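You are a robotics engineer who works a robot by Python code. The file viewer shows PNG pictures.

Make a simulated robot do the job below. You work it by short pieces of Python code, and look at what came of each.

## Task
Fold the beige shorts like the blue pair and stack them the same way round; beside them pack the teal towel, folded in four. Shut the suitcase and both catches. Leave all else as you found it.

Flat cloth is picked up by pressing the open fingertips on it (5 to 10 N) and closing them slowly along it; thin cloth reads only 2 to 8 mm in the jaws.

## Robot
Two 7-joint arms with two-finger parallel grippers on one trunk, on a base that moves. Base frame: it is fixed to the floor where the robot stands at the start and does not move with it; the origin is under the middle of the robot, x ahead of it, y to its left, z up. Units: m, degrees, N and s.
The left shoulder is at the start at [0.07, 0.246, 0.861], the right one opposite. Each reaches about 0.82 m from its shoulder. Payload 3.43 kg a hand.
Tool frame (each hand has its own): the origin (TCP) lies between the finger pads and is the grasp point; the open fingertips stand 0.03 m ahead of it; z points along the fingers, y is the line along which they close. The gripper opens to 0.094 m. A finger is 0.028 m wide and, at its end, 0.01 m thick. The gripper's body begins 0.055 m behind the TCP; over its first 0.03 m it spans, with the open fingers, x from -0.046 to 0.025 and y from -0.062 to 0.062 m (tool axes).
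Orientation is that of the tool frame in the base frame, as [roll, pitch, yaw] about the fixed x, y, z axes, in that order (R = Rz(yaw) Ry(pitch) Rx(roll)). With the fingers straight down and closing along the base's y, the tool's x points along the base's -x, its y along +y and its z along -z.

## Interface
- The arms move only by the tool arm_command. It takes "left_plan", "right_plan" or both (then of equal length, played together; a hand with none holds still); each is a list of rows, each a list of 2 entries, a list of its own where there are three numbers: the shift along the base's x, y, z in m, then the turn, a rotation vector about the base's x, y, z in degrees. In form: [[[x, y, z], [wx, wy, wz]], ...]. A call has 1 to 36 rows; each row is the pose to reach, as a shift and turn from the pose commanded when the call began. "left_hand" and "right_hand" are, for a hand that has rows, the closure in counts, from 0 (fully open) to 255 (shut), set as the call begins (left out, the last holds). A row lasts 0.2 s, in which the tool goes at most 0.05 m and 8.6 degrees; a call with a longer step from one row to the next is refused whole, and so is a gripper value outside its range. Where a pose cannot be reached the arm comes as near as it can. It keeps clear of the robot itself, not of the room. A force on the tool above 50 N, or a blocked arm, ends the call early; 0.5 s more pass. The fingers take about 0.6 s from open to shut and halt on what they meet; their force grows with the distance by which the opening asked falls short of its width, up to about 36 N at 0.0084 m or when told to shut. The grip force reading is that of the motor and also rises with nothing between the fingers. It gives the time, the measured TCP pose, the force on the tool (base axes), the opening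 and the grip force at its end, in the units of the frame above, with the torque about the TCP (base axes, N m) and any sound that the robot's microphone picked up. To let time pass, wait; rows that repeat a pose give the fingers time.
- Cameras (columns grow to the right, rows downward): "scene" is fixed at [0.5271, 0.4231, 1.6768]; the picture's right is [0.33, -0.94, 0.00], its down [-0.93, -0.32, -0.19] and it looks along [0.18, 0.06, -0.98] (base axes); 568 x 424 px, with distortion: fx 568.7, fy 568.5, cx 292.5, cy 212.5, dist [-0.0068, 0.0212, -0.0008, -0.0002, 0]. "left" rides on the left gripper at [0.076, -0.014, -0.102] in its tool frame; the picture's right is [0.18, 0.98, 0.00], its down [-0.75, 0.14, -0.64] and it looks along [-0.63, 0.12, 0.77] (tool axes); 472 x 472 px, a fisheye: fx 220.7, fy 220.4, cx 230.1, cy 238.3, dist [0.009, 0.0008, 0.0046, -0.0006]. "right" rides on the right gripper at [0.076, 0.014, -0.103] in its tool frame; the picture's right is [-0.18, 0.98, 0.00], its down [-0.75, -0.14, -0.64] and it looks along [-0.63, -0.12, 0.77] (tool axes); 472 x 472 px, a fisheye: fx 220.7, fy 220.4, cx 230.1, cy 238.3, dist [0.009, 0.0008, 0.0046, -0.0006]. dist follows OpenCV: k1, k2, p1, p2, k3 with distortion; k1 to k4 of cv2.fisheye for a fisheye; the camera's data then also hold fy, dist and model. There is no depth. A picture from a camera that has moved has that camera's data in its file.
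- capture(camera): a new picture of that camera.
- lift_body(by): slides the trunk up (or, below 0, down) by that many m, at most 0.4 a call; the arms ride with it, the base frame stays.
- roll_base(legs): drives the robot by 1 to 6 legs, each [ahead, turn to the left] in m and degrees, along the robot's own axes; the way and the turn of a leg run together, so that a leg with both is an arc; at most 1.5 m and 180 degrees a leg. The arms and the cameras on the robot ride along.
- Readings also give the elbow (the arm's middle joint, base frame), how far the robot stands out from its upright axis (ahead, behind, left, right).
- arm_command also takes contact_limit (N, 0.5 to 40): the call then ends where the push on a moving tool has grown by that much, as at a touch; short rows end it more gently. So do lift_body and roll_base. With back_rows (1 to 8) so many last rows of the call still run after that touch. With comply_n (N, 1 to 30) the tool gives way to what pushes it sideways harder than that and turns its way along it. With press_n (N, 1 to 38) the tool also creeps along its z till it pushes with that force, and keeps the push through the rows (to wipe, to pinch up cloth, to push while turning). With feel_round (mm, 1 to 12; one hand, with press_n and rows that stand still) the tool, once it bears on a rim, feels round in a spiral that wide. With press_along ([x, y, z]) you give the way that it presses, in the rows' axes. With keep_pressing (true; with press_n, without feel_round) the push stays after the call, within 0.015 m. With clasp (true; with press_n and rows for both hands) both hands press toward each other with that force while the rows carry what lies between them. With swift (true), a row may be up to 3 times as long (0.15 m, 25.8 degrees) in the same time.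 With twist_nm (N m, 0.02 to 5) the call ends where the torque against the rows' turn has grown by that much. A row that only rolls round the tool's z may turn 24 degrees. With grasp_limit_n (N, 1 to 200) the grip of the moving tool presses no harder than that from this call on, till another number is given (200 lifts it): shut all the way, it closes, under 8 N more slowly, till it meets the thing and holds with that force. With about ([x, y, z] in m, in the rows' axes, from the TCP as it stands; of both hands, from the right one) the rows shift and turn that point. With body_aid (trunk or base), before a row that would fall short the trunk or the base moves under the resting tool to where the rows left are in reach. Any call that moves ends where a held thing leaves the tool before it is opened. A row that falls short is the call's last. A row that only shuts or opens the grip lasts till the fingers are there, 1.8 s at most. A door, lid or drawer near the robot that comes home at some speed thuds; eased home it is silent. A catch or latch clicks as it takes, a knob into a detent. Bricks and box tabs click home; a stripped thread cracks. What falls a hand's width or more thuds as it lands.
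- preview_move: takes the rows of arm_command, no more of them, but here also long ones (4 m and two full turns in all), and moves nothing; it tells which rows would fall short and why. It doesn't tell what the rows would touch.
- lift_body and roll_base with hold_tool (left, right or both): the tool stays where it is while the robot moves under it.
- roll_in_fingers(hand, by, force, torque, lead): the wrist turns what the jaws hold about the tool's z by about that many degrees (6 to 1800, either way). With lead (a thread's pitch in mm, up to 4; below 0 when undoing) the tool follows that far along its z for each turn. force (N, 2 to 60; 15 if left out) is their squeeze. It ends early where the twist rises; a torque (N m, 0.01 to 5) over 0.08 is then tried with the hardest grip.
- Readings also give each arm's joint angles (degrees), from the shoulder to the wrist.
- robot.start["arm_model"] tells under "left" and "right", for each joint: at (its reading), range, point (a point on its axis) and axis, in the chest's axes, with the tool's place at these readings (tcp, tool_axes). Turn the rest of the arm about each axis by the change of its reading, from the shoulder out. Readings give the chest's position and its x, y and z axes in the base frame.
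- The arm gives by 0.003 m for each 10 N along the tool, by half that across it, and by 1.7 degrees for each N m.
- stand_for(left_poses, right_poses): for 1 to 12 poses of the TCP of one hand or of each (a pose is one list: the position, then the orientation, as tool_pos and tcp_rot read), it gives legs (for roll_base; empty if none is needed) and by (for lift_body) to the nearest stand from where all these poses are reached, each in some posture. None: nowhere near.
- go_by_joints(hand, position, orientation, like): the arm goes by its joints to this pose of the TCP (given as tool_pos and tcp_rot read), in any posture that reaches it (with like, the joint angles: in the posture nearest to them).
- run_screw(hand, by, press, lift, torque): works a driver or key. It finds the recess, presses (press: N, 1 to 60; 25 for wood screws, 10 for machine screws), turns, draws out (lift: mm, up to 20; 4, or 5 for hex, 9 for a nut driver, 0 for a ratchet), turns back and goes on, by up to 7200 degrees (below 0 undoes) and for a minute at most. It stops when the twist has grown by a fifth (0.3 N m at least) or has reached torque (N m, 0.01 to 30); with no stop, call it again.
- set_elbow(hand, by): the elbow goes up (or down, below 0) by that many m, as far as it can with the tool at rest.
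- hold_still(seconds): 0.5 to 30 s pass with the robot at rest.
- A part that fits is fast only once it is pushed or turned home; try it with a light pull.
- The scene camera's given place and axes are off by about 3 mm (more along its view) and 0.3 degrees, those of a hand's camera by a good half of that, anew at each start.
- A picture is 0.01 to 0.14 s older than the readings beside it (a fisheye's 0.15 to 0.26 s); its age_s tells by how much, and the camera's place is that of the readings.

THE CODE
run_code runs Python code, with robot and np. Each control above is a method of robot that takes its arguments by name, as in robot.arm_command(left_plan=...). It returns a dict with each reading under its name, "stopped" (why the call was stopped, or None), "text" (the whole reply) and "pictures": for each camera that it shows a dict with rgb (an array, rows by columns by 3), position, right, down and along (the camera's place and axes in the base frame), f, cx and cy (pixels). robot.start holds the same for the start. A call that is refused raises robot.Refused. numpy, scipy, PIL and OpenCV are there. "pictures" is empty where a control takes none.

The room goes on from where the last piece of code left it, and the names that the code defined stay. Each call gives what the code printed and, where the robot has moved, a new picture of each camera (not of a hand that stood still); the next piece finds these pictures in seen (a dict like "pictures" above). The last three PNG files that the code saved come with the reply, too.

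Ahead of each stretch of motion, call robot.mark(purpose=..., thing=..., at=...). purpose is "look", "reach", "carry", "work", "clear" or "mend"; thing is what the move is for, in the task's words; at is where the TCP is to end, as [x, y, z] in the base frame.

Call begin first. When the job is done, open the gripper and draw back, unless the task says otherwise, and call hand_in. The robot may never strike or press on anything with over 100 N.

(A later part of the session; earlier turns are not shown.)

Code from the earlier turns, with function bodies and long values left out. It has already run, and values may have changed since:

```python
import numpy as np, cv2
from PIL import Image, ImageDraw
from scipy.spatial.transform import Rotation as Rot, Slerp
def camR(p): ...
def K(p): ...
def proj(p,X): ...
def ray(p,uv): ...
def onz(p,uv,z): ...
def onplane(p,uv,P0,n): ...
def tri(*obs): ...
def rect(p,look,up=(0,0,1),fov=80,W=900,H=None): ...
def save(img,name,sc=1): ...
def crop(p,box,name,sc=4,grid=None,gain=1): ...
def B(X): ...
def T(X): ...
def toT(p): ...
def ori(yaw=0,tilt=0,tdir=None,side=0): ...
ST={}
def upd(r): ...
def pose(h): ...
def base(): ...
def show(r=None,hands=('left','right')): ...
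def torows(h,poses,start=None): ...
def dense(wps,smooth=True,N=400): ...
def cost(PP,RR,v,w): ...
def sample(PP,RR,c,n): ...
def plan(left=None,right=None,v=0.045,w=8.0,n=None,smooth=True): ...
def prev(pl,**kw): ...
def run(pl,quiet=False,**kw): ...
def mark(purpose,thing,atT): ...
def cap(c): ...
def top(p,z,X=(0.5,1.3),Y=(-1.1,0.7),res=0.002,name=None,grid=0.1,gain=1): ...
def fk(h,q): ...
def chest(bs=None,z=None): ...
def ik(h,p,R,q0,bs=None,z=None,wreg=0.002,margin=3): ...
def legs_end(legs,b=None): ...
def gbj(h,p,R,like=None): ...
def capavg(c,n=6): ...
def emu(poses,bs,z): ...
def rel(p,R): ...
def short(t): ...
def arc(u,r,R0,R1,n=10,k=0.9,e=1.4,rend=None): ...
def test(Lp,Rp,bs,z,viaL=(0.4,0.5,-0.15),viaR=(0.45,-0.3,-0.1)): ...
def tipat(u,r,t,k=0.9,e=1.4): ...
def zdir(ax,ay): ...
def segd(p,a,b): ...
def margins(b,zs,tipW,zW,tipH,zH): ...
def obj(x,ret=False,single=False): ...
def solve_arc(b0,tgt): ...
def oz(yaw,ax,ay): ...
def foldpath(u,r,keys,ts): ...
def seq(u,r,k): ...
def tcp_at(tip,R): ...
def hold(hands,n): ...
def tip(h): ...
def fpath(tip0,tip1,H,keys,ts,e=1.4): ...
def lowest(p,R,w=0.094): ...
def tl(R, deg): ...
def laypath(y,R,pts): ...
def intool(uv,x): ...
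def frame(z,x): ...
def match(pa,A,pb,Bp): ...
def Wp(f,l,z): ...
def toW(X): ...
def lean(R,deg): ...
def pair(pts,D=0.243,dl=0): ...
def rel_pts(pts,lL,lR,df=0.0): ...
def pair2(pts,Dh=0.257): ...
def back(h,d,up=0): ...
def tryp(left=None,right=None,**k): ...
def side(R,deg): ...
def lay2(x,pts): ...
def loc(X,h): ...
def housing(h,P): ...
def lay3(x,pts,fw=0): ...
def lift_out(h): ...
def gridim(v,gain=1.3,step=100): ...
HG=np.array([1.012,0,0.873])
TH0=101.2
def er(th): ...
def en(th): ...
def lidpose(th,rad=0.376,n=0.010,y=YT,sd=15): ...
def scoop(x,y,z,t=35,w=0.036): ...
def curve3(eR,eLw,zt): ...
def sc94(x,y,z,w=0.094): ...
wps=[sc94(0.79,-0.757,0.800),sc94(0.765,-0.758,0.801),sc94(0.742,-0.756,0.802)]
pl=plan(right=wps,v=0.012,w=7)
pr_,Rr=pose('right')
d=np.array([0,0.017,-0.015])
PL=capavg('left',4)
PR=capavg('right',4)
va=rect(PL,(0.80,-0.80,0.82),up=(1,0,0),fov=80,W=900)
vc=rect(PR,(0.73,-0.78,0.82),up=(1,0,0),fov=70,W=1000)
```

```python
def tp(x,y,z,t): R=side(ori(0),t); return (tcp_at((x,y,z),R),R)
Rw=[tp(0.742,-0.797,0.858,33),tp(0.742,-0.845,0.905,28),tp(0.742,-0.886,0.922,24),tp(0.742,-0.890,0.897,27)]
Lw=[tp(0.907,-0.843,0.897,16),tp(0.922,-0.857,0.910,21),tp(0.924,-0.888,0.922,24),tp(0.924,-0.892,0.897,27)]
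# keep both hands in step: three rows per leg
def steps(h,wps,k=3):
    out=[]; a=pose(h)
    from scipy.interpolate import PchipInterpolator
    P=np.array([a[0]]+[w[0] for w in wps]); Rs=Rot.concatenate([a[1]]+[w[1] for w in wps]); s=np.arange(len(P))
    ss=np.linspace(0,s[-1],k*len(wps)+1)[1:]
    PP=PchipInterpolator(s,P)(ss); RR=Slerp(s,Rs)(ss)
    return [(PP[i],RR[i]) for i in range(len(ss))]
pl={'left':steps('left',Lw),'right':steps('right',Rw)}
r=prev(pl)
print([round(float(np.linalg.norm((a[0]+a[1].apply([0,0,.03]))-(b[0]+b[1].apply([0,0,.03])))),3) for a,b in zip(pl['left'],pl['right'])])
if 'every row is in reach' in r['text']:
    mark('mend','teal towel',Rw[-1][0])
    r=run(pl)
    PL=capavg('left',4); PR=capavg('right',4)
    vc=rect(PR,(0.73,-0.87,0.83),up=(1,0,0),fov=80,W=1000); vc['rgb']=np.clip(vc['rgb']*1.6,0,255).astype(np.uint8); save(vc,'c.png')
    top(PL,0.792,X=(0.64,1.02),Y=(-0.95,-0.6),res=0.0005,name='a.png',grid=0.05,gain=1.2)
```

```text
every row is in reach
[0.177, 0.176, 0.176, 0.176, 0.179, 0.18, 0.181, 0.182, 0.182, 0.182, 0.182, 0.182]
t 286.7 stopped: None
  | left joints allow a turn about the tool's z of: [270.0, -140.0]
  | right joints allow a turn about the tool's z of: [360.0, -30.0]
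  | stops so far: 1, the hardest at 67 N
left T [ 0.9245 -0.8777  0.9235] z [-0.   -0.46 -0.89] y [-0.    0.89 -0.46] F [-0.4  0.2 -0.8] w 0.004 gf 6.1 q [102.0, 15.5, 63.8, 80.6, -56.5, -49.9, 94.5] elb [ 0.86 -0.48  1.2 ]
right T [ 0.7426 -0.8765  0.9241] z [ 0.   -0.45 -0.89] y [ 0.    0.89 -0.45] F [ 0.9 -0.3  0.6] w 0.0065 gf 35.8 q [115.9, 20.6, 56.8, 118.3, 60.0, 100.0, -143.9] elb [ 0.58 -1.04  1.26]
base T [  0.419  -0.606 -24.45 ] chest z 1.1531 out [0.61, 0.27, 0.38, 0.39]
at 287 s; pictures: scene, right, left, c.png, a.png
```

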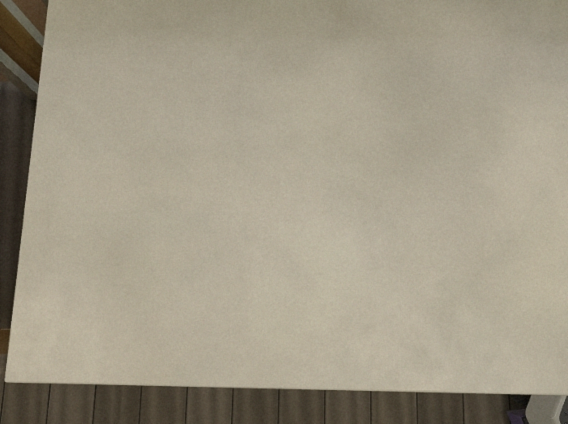

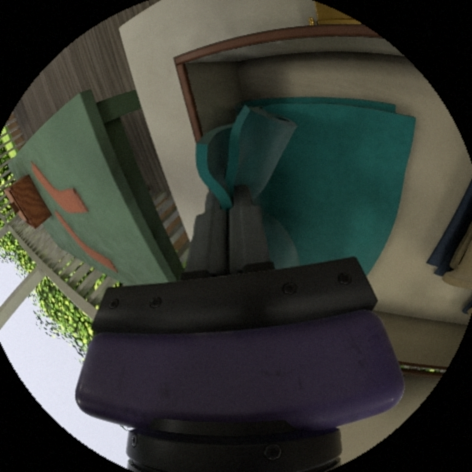

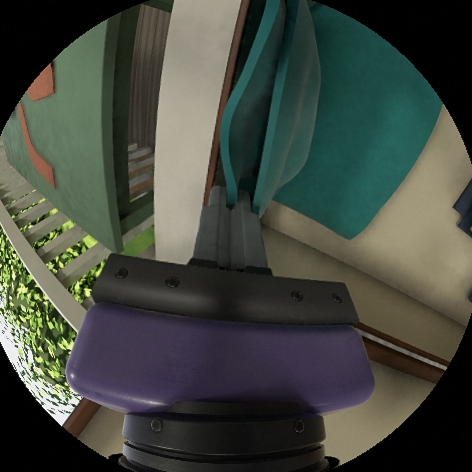

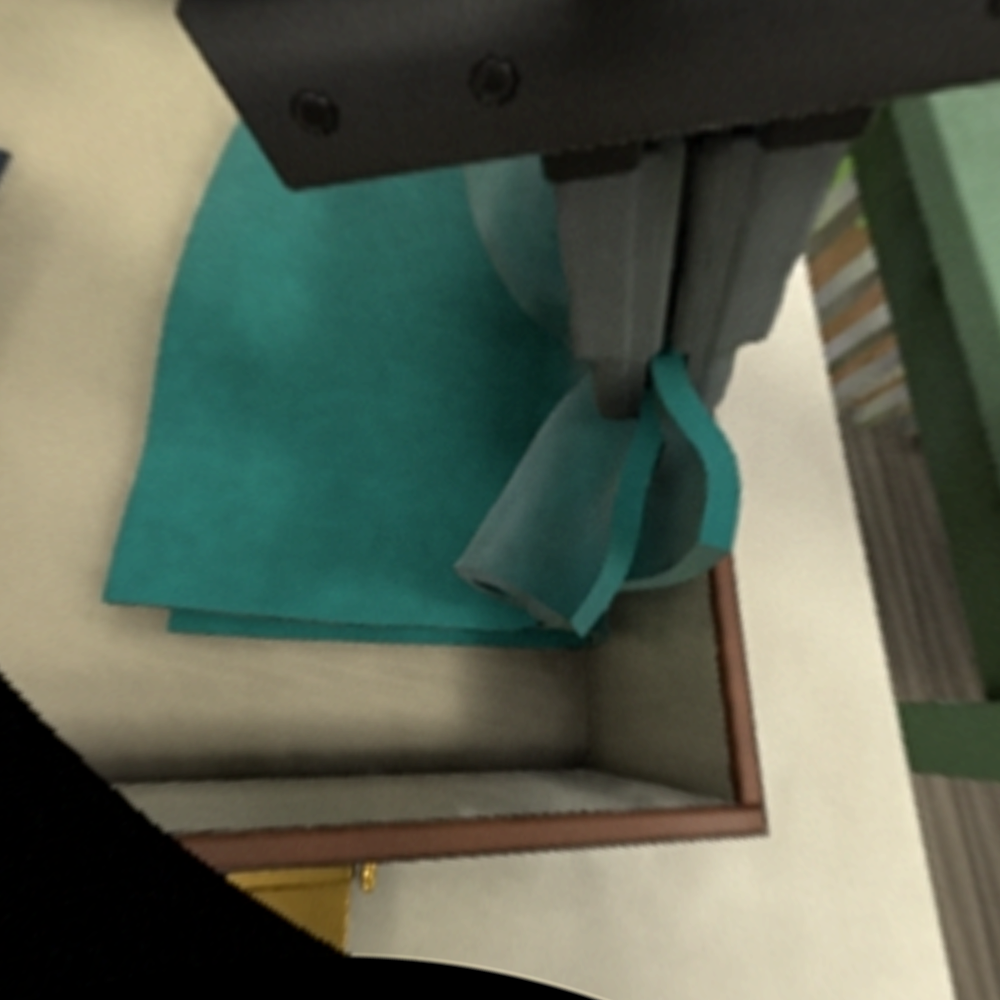

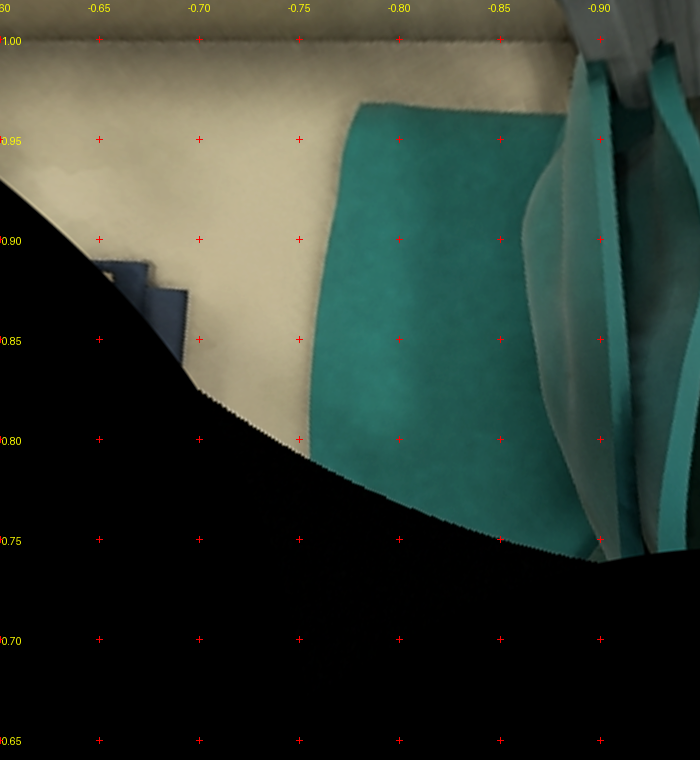

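```python
Rw=[tp(0.741,-0.860,0.895,31),tp(0.740,-0.824,0.872,35),tp(0.739,-0.795,0.846,39),tp(0.738,-0.781,0.826,42)]
Lw=[tp(0.924,-0.863,0.895,31),tp(0.924,-0.828,0.872,35),tp(0.925,-0.799,0.846,39),tp(0.925,-0.785,0.826,42)]
pl={'left':steps('left',Lw,2),'right':steps('right',Rw,2)}
r=prev(pl)
if 'every row is in reach' in r['text']:
    mark('mend','teal towel',Rw[-1][0])
    r=run(pl)
    PL=capavg('left',4); PR=capavg('right',4)
    vc=rect(PR,(0.72,-0.81,0.81),up=(1,0,0),fov=80,W=1000); vc['rgb']=np.clip(vc['rgb']*1.6,0,255).astype(np.uint8); save(vc,'c.png')
    top(PL,0.80,X=(0.64,1.02),Y=(-0.95,-0.6),res=0.0005,name='a.png',grid=0.05,gain=1.2)
```

```text
every row is in reach
t 289.0 stopped: None
  | left joints allow a turn about the tool's z of: [260.0, -220.0]
  | right joints allow a turn about the tool's z of: [340.0, -40.0]
  | stops so far: 1, the hardest at 67 N
left T [ 0.9252 -0.765   0.8487] z [-0.   -0.67 -0.75] y [-0.    0.75 -0.67] F [-1.2 -0.6 -1.1] w 0.004 gf 5.7 q [93.3, 41.2, 59.1, 101.2, -76.2, -23.2, 81.5] elb [ 0.87 -0.35  1.15]
right T [ 0.7376 -0.76    0.8485] z [-0.   -0.67 -0.74] y [ 0.    0.74 -0.67] F [ 1.4 -1.4  0.9] w 0.0065 gf 35.2 q [104.1, -14.8, 53.6, 98.5, 58.4, 110.7, -133.1] elb [ 0.67 -0.88  1.2 ]
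base T [  0.419  -0.606 -24.45 ] chest z 1.1543 out [0.56, 0.27, 0.5, 0.31]
at 289 s; pictures: scene, right, left, c.png, a.png
```

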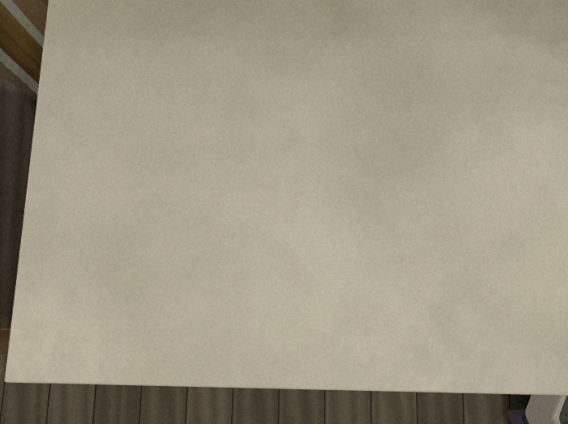

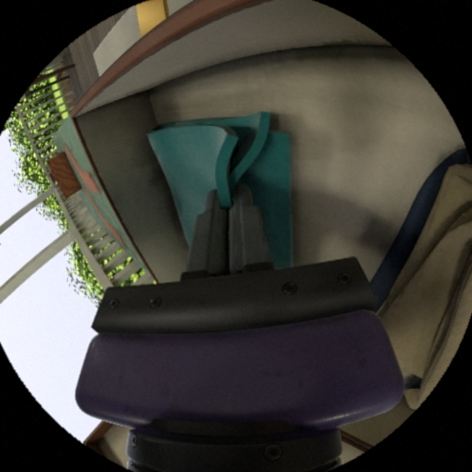

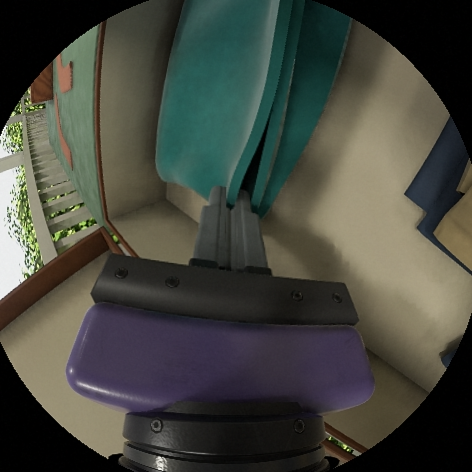

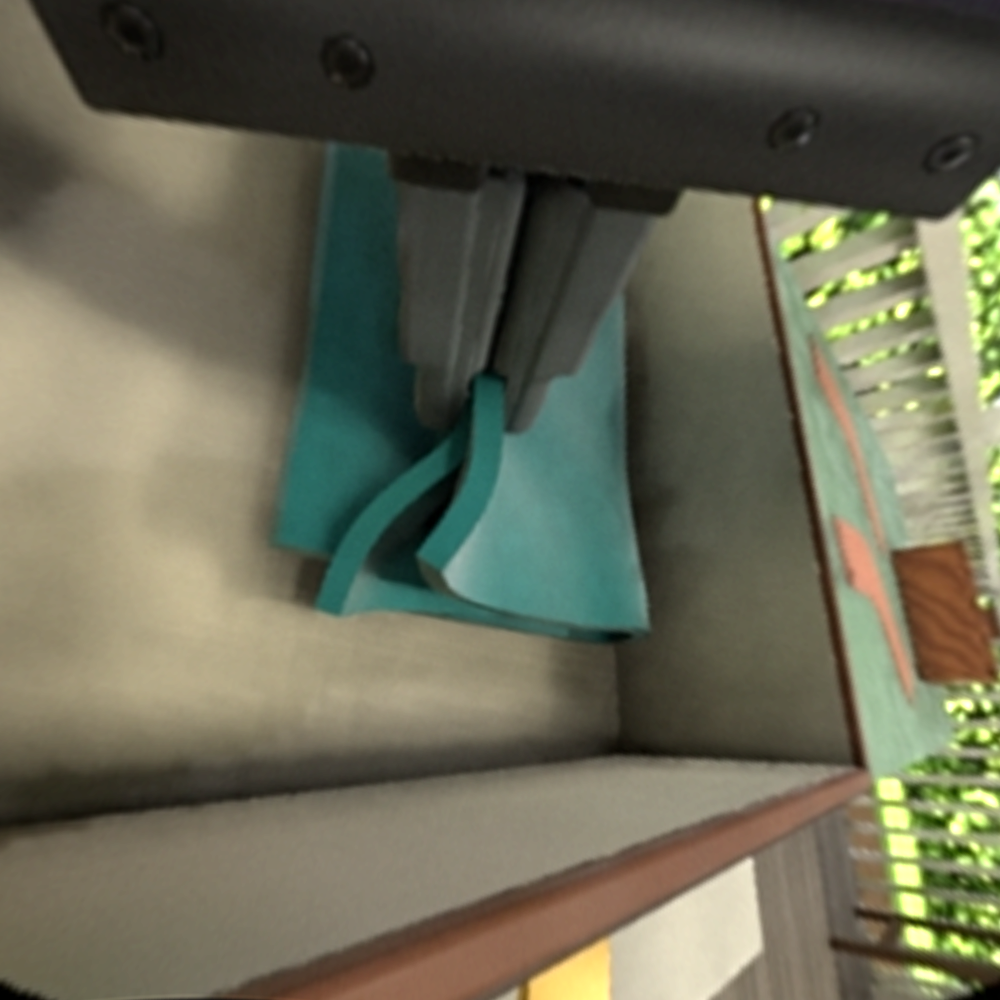

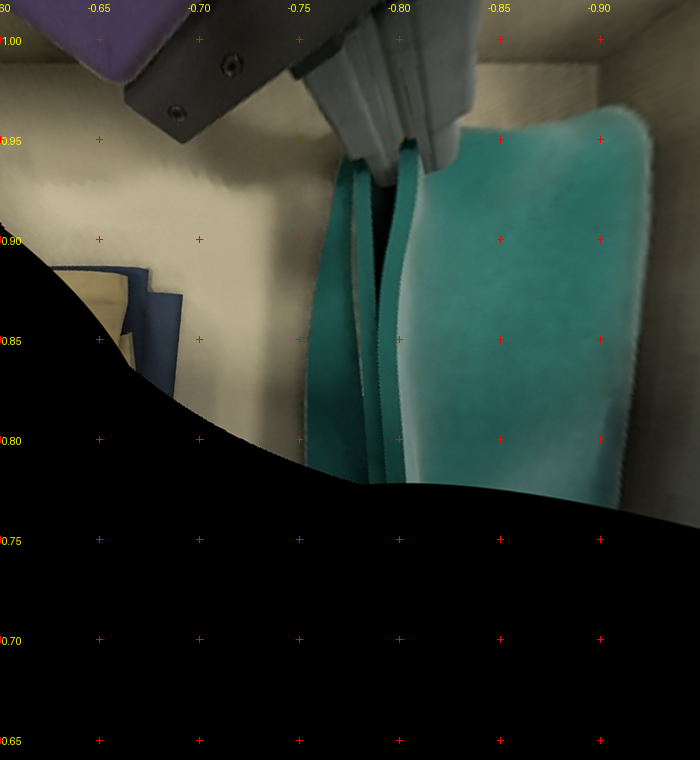

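```python
def away(h):
    p,R=pose(h); out=[(p,R)]
    for dy,dz,t in[(0.008,0.0,42),(0.022,0.004,42),(0.038,0.016,40),(0.048,0.04,35),(0.05,0.075,28),(0.045,0.11,21),(0.035,0.14,15)]:
        out.append((p+np.array([0,dy,dz]),side(ori(0),t)))
    return out
pl={h:away(h) for h in('left','right')}
r=prev(pl)
if 'every row is in reach' in r['text']:
    mark('clear','teal towel',pl['right'][-1][0])
    r=run(pl,left_hand=190,right_hand=190)
    PL=capavg('left',4); PR=capavg('right',4)
    top(PR,0.80,X=(0.62,1.02),Y=(-0.95,-0.55),res=0.0005,name='c.png',grid=0.05,gain=1.5)
    top(PL,0.80,X=(0.62,1.02),Y=(-0.95,-0.55),res=0.0005,name='a.png',grid=0.05,gain=1.2)
```

```text
every row is in reach
t 292.4 stopped: None
  | left joints allow a turn about the tool's z of: [290.0, -140.0]
  | right joints allow a turn about the tool's z of: [350.0, -30.0]
  | stops so far: 1, the hardest at 67 N
left T [ 0.9249 -0.7313  0.9888] z [-0.   -0.26 -0.97] y [ 0.    0.97 -0.26] F [ 0.1  0.3 -0.9] w 0.0241 gf 0.1 q [118.3, 36.3, 59.4, 102.8, -48.7, -68.5, 99.4] elb [ 0.85 -0.37  1.26]
right T [ 0.7376 -0.7272  0.9873] z [ 0.   -0.26 -0.97] y [-0.    0.97 -0.26] F [ 0.1 -0.9  0.4] w 0.0245 gf 0.0 q [110.5, 8.3, 78.1, 111.7, 67.3, 108.8, -139.8] elb [ 0.62 -0.98  1.25]
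base T [  0.419  -0.606 -24.45 ] chest z 1.1543 out [0.56, 0.27, 0.47, 0.32]
at 292 s; pictures: scene, right, left, c.png, a.png
```

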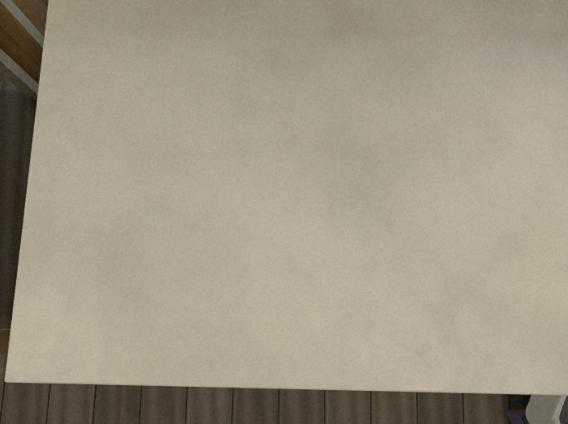

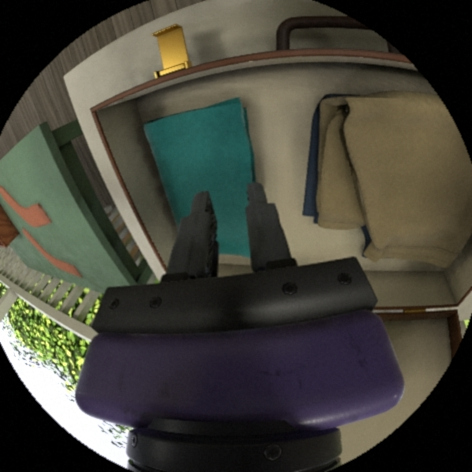

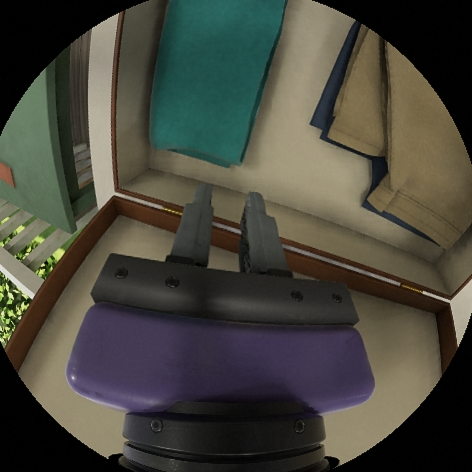

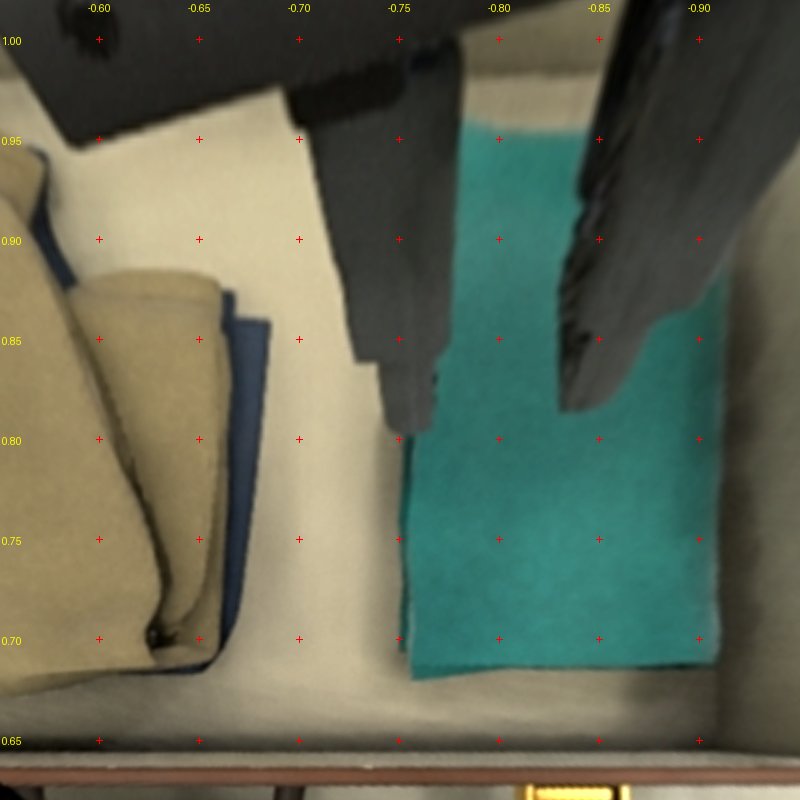

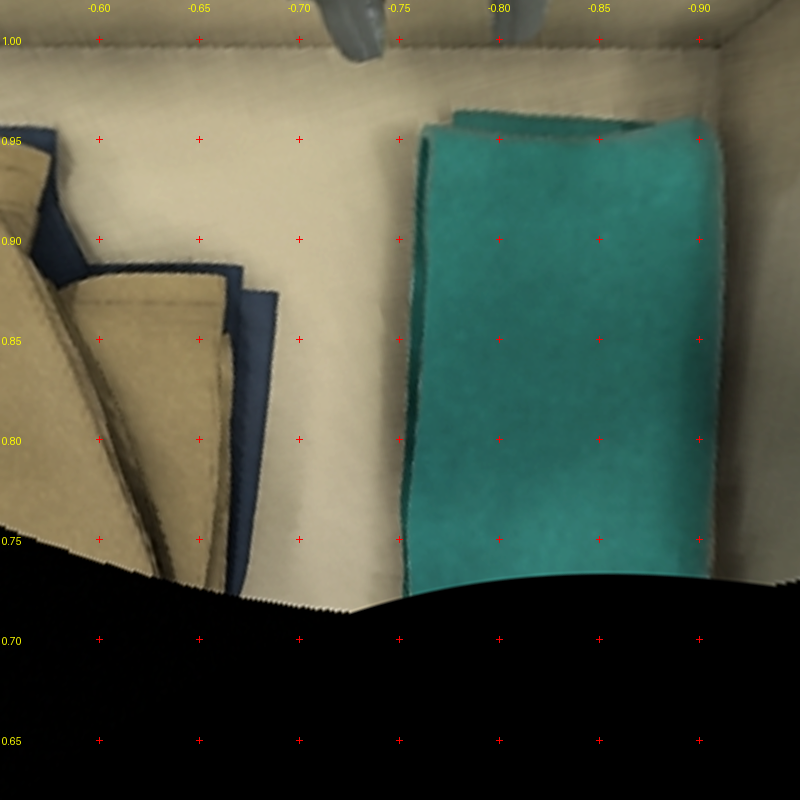

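```python
save(PR,'packed_R.png'); PKL,PKR=PL,PR
tabp=lidpose(TH0,0.376,0.018,-0.642)
mark('reach','suitcase lid',tabp[0])
r=upd(robot.lift_body(by=round(1.26-ST['chest position'][2],3))); show(r)
A_=legs_end([[0.115,13]]); print('A',A_)
look=lidpose(TH0,0.415,-0.035,-0.565); look=(look[0],tl(look[1],20))
print('look',look[0],look[1].as_matrix().round(2))
le=emu([look],A_,ST['chest position'][2])[0]; print('emu',le[0])
park=rel((0.27,-0.52,-0.22),ori(-60)); print('park',park[0])
print('tab',tabp[0],tabp[1].as_matrix().round(2), 'housing',housing('left',tabp))
```

```text
t 294.3 stopped: None
  | stops so far: 1, the hardest at 67 N
left T [ 0.9249 -0.7315  1.0934] z [-0.   -0.26 -0.97] y [ 0.    0.97 -0.26] F [ 0.1  0.9 -1.7] w 0.0241 gf 0.0 q [118.1, 36.1, 59.4, 102.7, -48.8, -68.5, 99.5] elb [ 0.85 -0.37  1.36]
right T [ 0.7378 -0.7268  1.0929] z [-0.   -0.26 -0.97] y [-0.    0.97 -0.26] F [ 0.3 -0.7 -0.1] w 0.0245 gf 0.0 q [110.4, 8.3, 78.2, 111.7, 67.1, 109.0, -139.8] elb [ 0.62 -0.98  1.36]
base T [  0.419  -0.606 -24.45 ] chest z 1.2599 out [0.56, 0.27, 0.47, 0.32]
A [  0.5283  -0.6415 -11.45  ]
look [ 1.0639 -0.5572  1.3153] [[ 0.04  0.99  0.15]
 [ 0.97  0.   -0.26]
 [-0.26  0.15 -0.95]]
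emu [ 0.96   -0.6445  1.3153]
park [ 0.4497 -1.1913  1.0399]
tab [ 1.1083 -0.6342  1.2668] [[-0.05  0.98 -0.19]
 [ 0.97  0.   -0.26]
 [-0.25 -0.19 -0.95]] housing [ 1.1114 -0.5127  1.3543]
at 294 s; pictures: scene, right, left, packed_R.png
```

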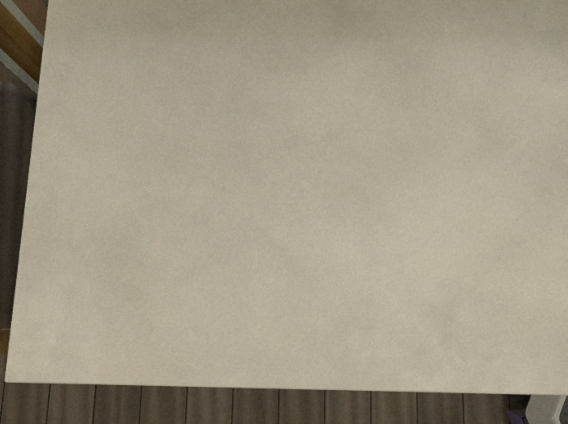

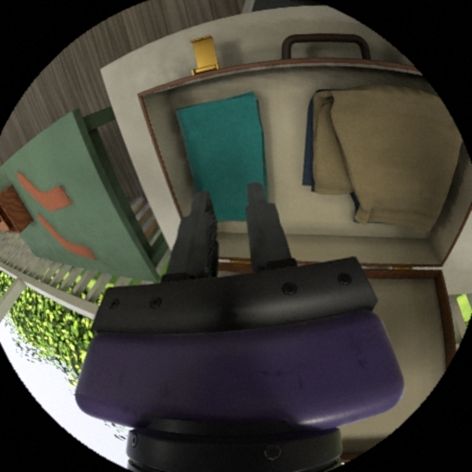

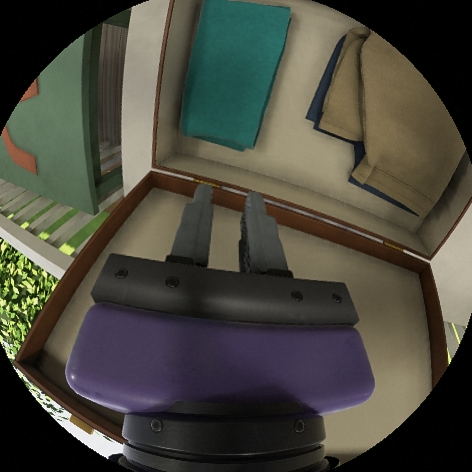

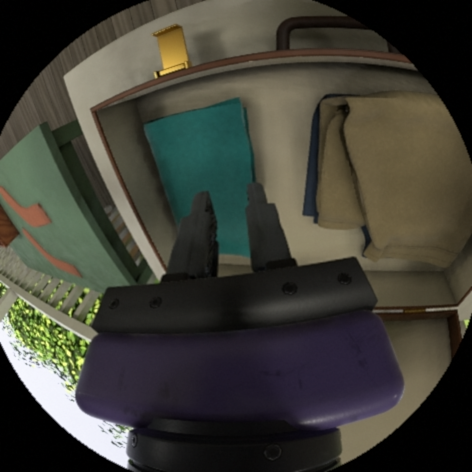

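```python
PR=capavg('right',4); PL=capavg('left',4)
top(PR,0.81,X=(0.55,1.05),Y=(-1.0,-0.3),res=0.0007,name='c.png',grid=0.1,gain=1.3)
pl=plan(left=[(np.array([0.93,-0.70,1.2]),side(ori(-40),12)),le],right=[(np.array([0.66,-0.95,1.08]),side(ori(-25),8)),park],v=0.048,w=8.3)
print(len(pl['left'])); r=prev(pl)
for h in pl:
    q=ST[h+'_joint angles']
    for p,R in pl[h]: q,e1,e2,el=ik(h,p,R,q)
    print(h,q,e1,e2,el)
```

```text
13
every row is in reach
left [ 123.    49.8   86.9   95.2  -29.  -112.8    6.2] 0.0 0.0 [ 0.83 -0.3   1.37]
right [ 110.9  125.8   71.8  125.6   39.5  118.6 -158.9] 0.0 0.0 [ 0.16 -1.03  1.2 ]
at 294 s; pictures: scene, c.png
```

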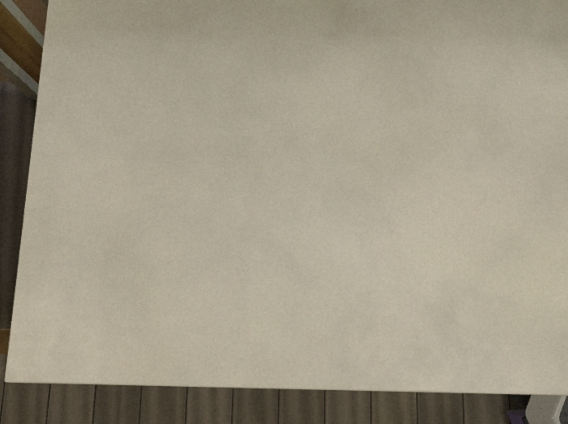

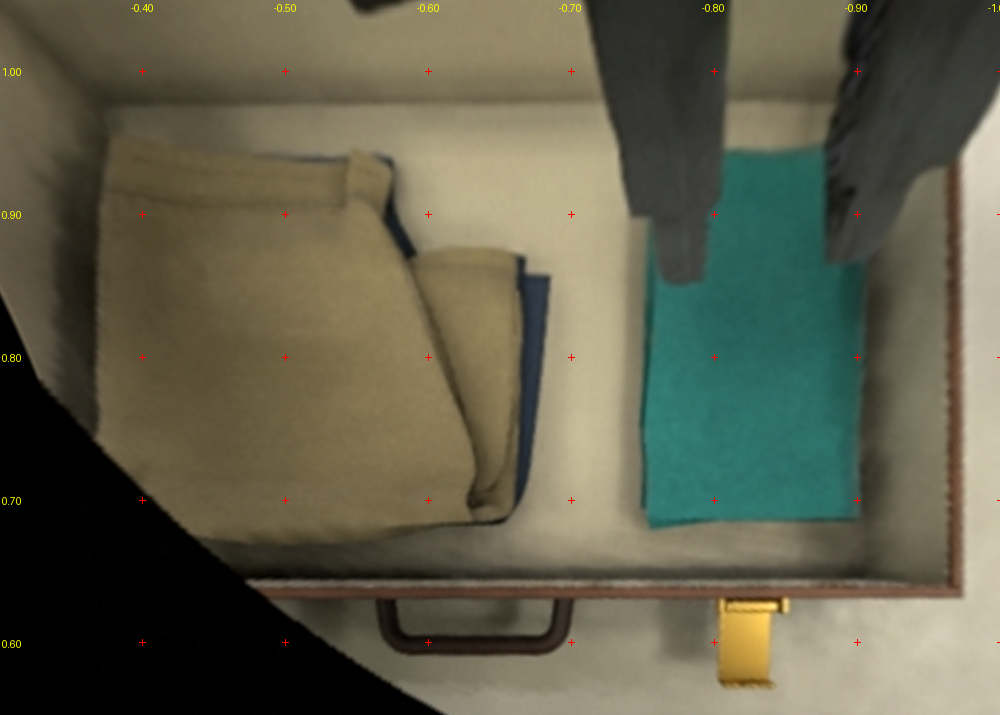

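```python
mark('reach','suitcase lid',look[0])
r=run(pl,left_hand=150,right_hand=255)
if r['stopped'] is None:
    r=upd(robot.roll_base(legs=[[0.115,13]])); show(r)
    PL=capavg('left',4); PR=capavg('right',2)
    va=rect(PL,tabp[0]-[0,0,0.02],up=(0,0,1),fov=60,W=900); save(va,'a.png')
```

```text
t 297.5 stopped: None
  | left joints allow a turn about the tool's z of: [220.0, -210.0]
  | right joints allow a turn about the tool's z of: [360.0, -20.0]
  | stops so far: 1, the hardest at 67 N
left T [ 0.9595 -0.6445  1.3161] z [ 0.09 -0.29 -0.95] y [ 0.96 -0.22  0.16] F [-0.5  0.1 -0.3] w 0.0389 gf 0.0 q [123.6, 49.4, 86.1, 94.8, -29.0, -112.2, 5.6] elb [ 0.83 -0.3   1.38]
right T [ 0.4492 -1.1907  1.0406] z [ 0.01  0.   -1.  ] y [1.   0.09 0.01] F [ 0.2 -0.2 -0.2] w 0.0 gf 25.2 q [114.1, 126.6, 70.3, 125.3, 37.4, 121.0, -160.8] elb [ 0.16 -1.03  1.19]
base T [  0.419  -0.606 -24.45 ] chest z 1.2595 out [0.55, 0.27, 0.52, 0.58]
t 299.7 stopped: None
  | stops so far: 1, the hardest at 67 N
left T [ 1.0677 -0.5592  1.3159] z [ 0.15 -0.26 -0.95] y [ 0.99 -0.    0.15] F [-0.8  0.1 -0.4] w 0.0389 gf 0.0 q [123.8, 49.3, 86.0, 94.7, -28.8, -112.3, 5.7] elb [ 0.86 -0.25  1.38]
right T [ 0.6926 -1.206   1.0406] z [ 0.  0. -1.] y [0.95 0.31 0.01] F [ 0.1 -0.6  0.2] w 0.0 gf 25.2 q [113.9, 126.5, 70.4, 125.3, 37.3, 121.0, -160.7] elb [ 0.37 -1.12  1.19]
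base T [  0.53   -0.643 -11.75 ] chest z 1.2595 out [0.55, 0.27, 0.52, 0.58]
at 300 s; pictures: scene, right, left, a.png
```

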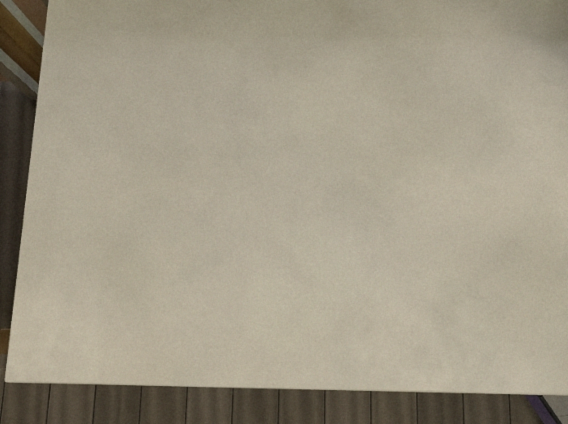

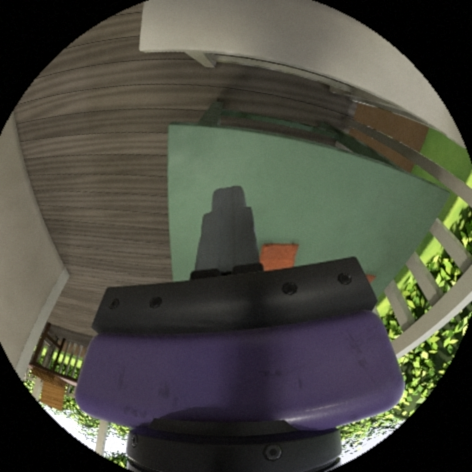

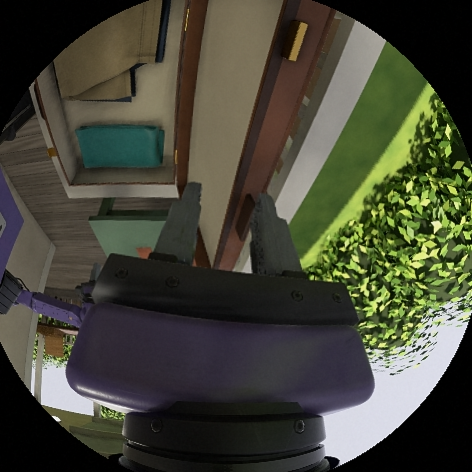

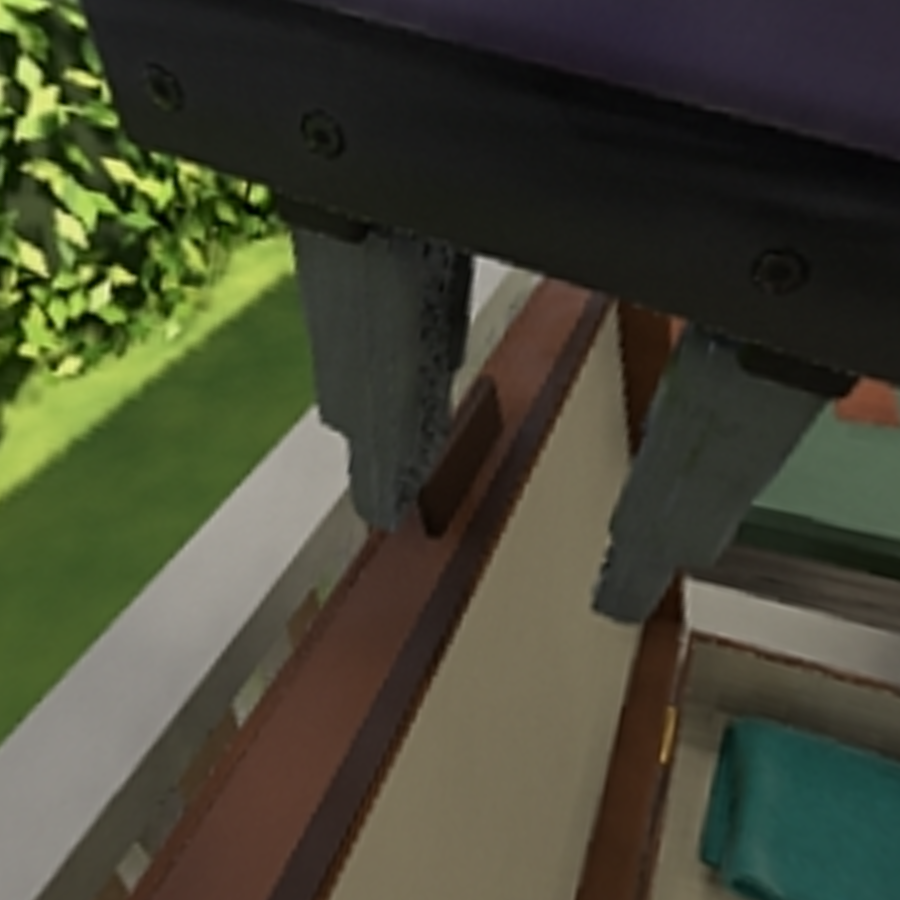

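```python
va=rect(PL,HG+er(TH0)*0.38+en(TH0)*0.018+[0,-0.642,0],up=(0,0,1),fov=35,W=900); va['rgb']=np.clip(va['rgb']*1.6,0,255).astype(np.uint8)
im=Image.fromarray(va['rgb']); dr=ImageDraw.Draw(im)
def LP(rad,n,y,th=None): th=TH0 if th is None else th; return HG+er(th)*rad+en(th)*n+np.array([0,y,0])
for n,c in((0.0155,'yellow'),(0.020,'cyan')):
    q=[tuple(proj(va,LP(a,n,y))) for a,y in[(0.372,-0.612),(0.391,-0.612),(0.391,-0.672),(0.372,-0.672),(0.372,-0.612)]]
    dr.line(q,fill=c)
for n in(0,0.035):
    dr.line([tuple(proj(va,LP(0.372,n,y))) for y in(-0.5,-0.9)],fill='red')
im.save('a.png'); save(va,'b.png'); print(TH0,HG,PL['position'])
```

```text
101.2 [1.012 0.    0.873] [ 1.0418 -0.4595  1.392 ]
at 300 s; pictures: a.png, b.png
```

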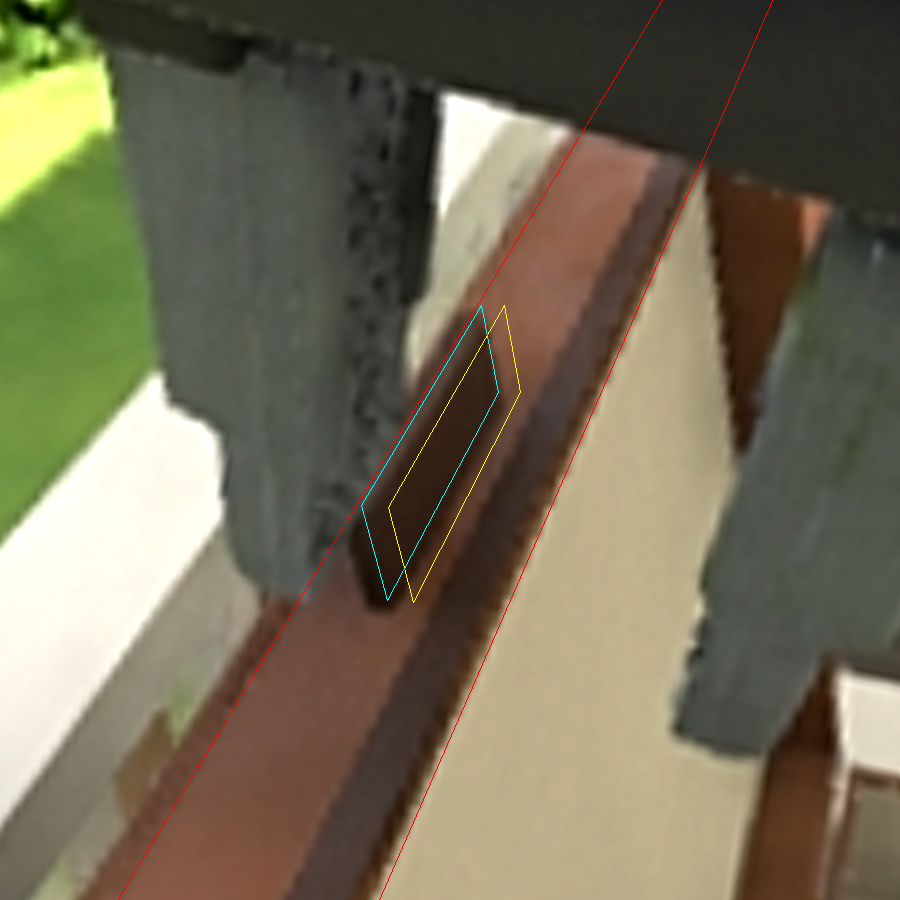

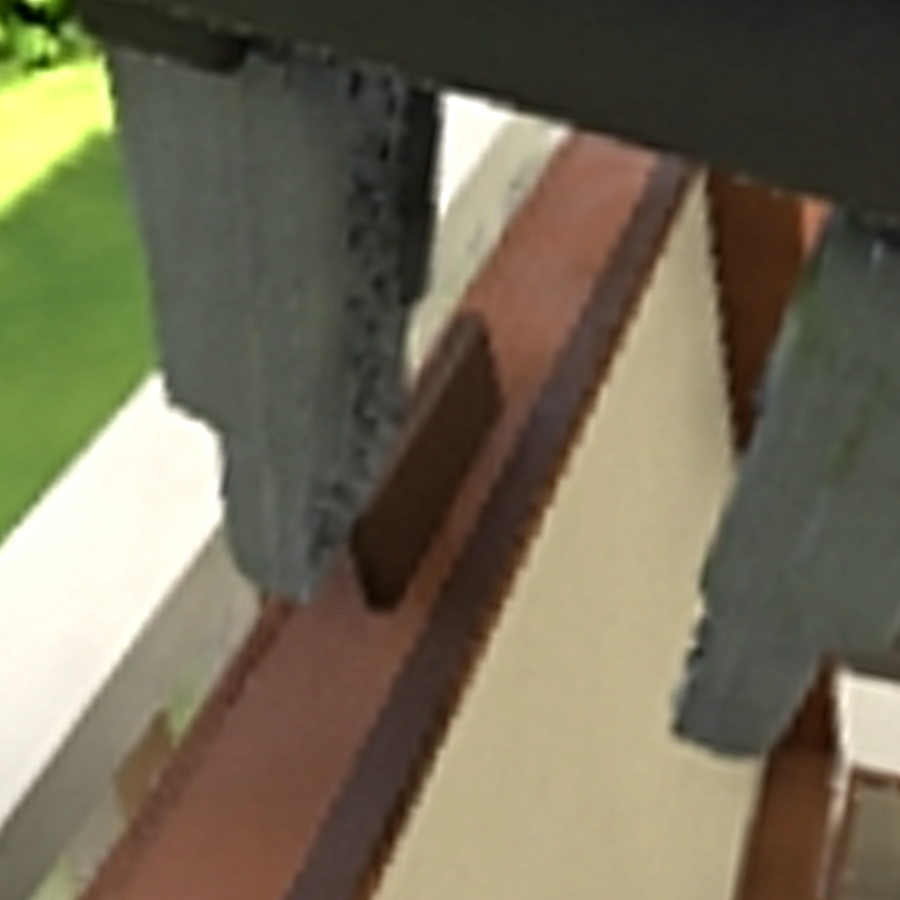

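```python
YT=-0.639
g=lidpose(TH0,0.3775,0.021,YT)
pl=plan(left=[lidpose(TH0,0.408,0.016,-0.628),lidpose(TH0,0.395,0.021,YT),g],v=0.022,w=6)
print(len(pl['left'])); r=prev(pl)
if 'every row is in reach' in r['text']:
    mark('reach','suitcase lid',g[0])
    r=run(pl)
    PL0=PL; va0=va
    PL=capavg('left',4)
    va=rect(PL,LP(0.38,0.021,YT),up=(0,0,1),fov=45,W=900); va['rgb']=np.clip(va['rgb']*1.6,0,255).astype(np.uint8); save(va,'a.png')
```

```text
6
every row is in reach
t 301.4 stopped: None
  | left joints allow a turn about the tool's z of: [210.0, -210.0]
  | stops so far: 1, the hardest at 67 N
left T [ 1.1108 -0.6303  1.268 ] z [-0.18 -0.26 -0.95] y [ 0.98  0.   -0.19] F [ 0.2  1.2 -1. ] w 0.0389 gf 0.1 q [114.8, 28.1, 81.4, 65.4, -12.5, -119.8, 4.5] elb [ 0.91 -0.35  1.37]
base T [  0.53   -0.643 -11.75 ] chest z 1.2602 out [0.64, 0.27, 0.43, 0.58]
at 301 s; pictures: scene, left, a.png
```

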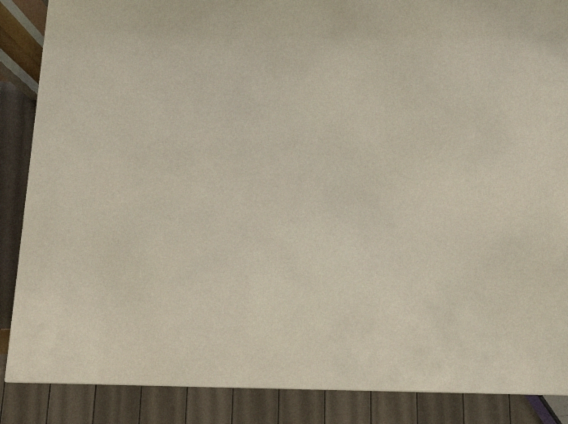

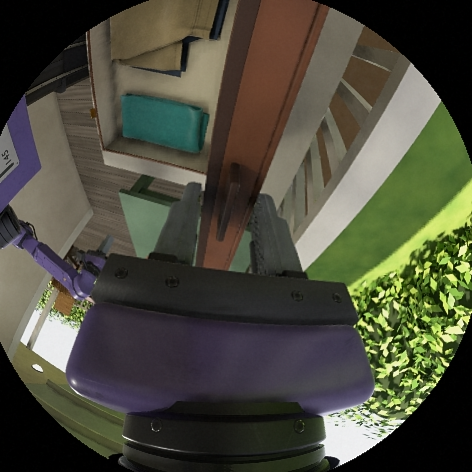

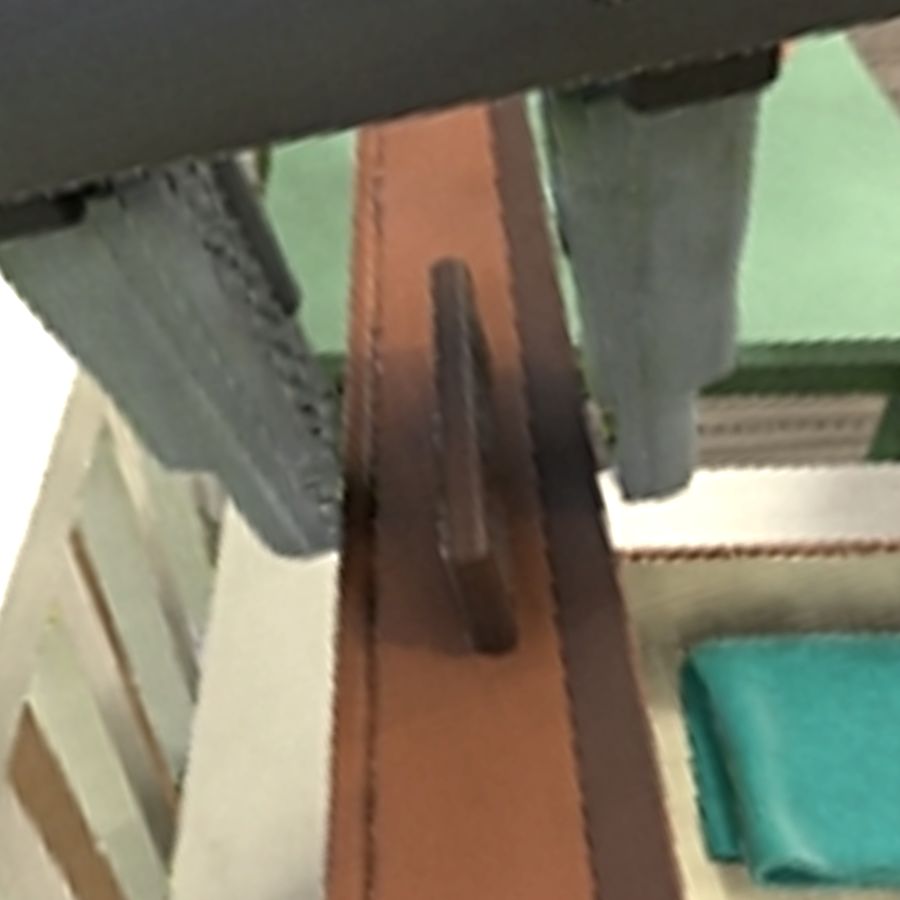

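```python
def inlid(X,th=None):
    th=TH0 if th is None else th
    d=np.asarray(X)-HG; return np.array([d@er(th),d@en(th),X[1]]).round(4)
for name,a,b in[('near top',(362,545),(464,552)),('near base',(382,606),(495,648)),('far top',(472,314),(449,260))]:
    X,e=tri((va0,a),(va,b)); print(name,X,e,inlid(X))
print(inlid(tip('left')))
```

```text
near top [ 1.1065 -0.6125  1.2473] [15.7, 20.3] [ 0.3855  0.02   -0.6125]
near base [ 1.1026 -0.6075  1.2379] [3.4, 4.4] [ 0.3755  0.018  -0.6075]
far top [ 1.1056 -0.6604  1.2585] [1.4, 1.7] [ 0.3963  0.0169 -0.6604]
[ 0.3777  0.0203 -0.6381]
at 301 s; pictures: none, as the robot has not moved
```

```python
RAD=0.3775; NN=0.020
r=run(hold(['left'],3),left_hand=255,grasp_limit_n=15)
arc_=[lidpose(th,RAD,NN,YT) for th in (99,95,90,84.5,79,74,70,68)]
pl={'left':arc_}
rr=prev(pl)
if 0.001<ST['left_grip_width']<0.012 and 'every row is in reach' in rr['text']:
    mark('work','suitcase lid',arc_[-1][0])
    r=run(pl)
    PL=capavg('left',4)
    va=rect(PL,tip('left'),up=-er(68)*-1,fov=45,W=900); va['rgb']=np.clip(va['rgb']*1.4,0,255).astype(np.uint8); save(va,'a.png')
```

```text
t 304.1 stopped: None
  | left_mean force: [-0.99, 0.25, 0.48]
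  | right_mean force: [0.44, -0.31, -0.2]
  | left joints allow a turn about the tool's z of: [210.0, -210.0]
  | stops so far: 1, the hardest at 67 N
left T [ 1.1101 -0.6311  1.2684] z [-0.2  -0.26 -0.95] y [ 0.98  0.   -0.2 ] F [-1.2  0.5  0.3] w 0.0058 gf 14.7 q [114.8, 27.7, 81.1, 64.5, -11.3, -120.6, 4.5] elb [ 0.91 -0.36  1.37]
base T [  0.53   -0.643 -11.75 ] chest z 1.2602 out [0.65, 0.27, 0.43, 0.58]
every row is in reach
t 306.2 stopped: None
  | left joints allow a turn about the tool's z of: [250.0, -150.0]
  | stops so far: 1, the hardest at 67 N
left T [ 0.8761 -0.6309  1.259 ] z [ 0.36 -0.26 -0.89] y [0.93 0.   0.38] F [-3.4 -0.3  5.5] w 0.0061 gf 15.3 q [134.4, 49.5, 87.4, 137.1, -43.3, -93.8, 36.0] elb [ 0.84 -0.25  1.41]
base T [  0.53   -0.643 -11.75 ] chest z 1.2596 out [0.36, 0.27, 0.51, 0.58]
at 306 s; pictures: scene, left, a.png
```

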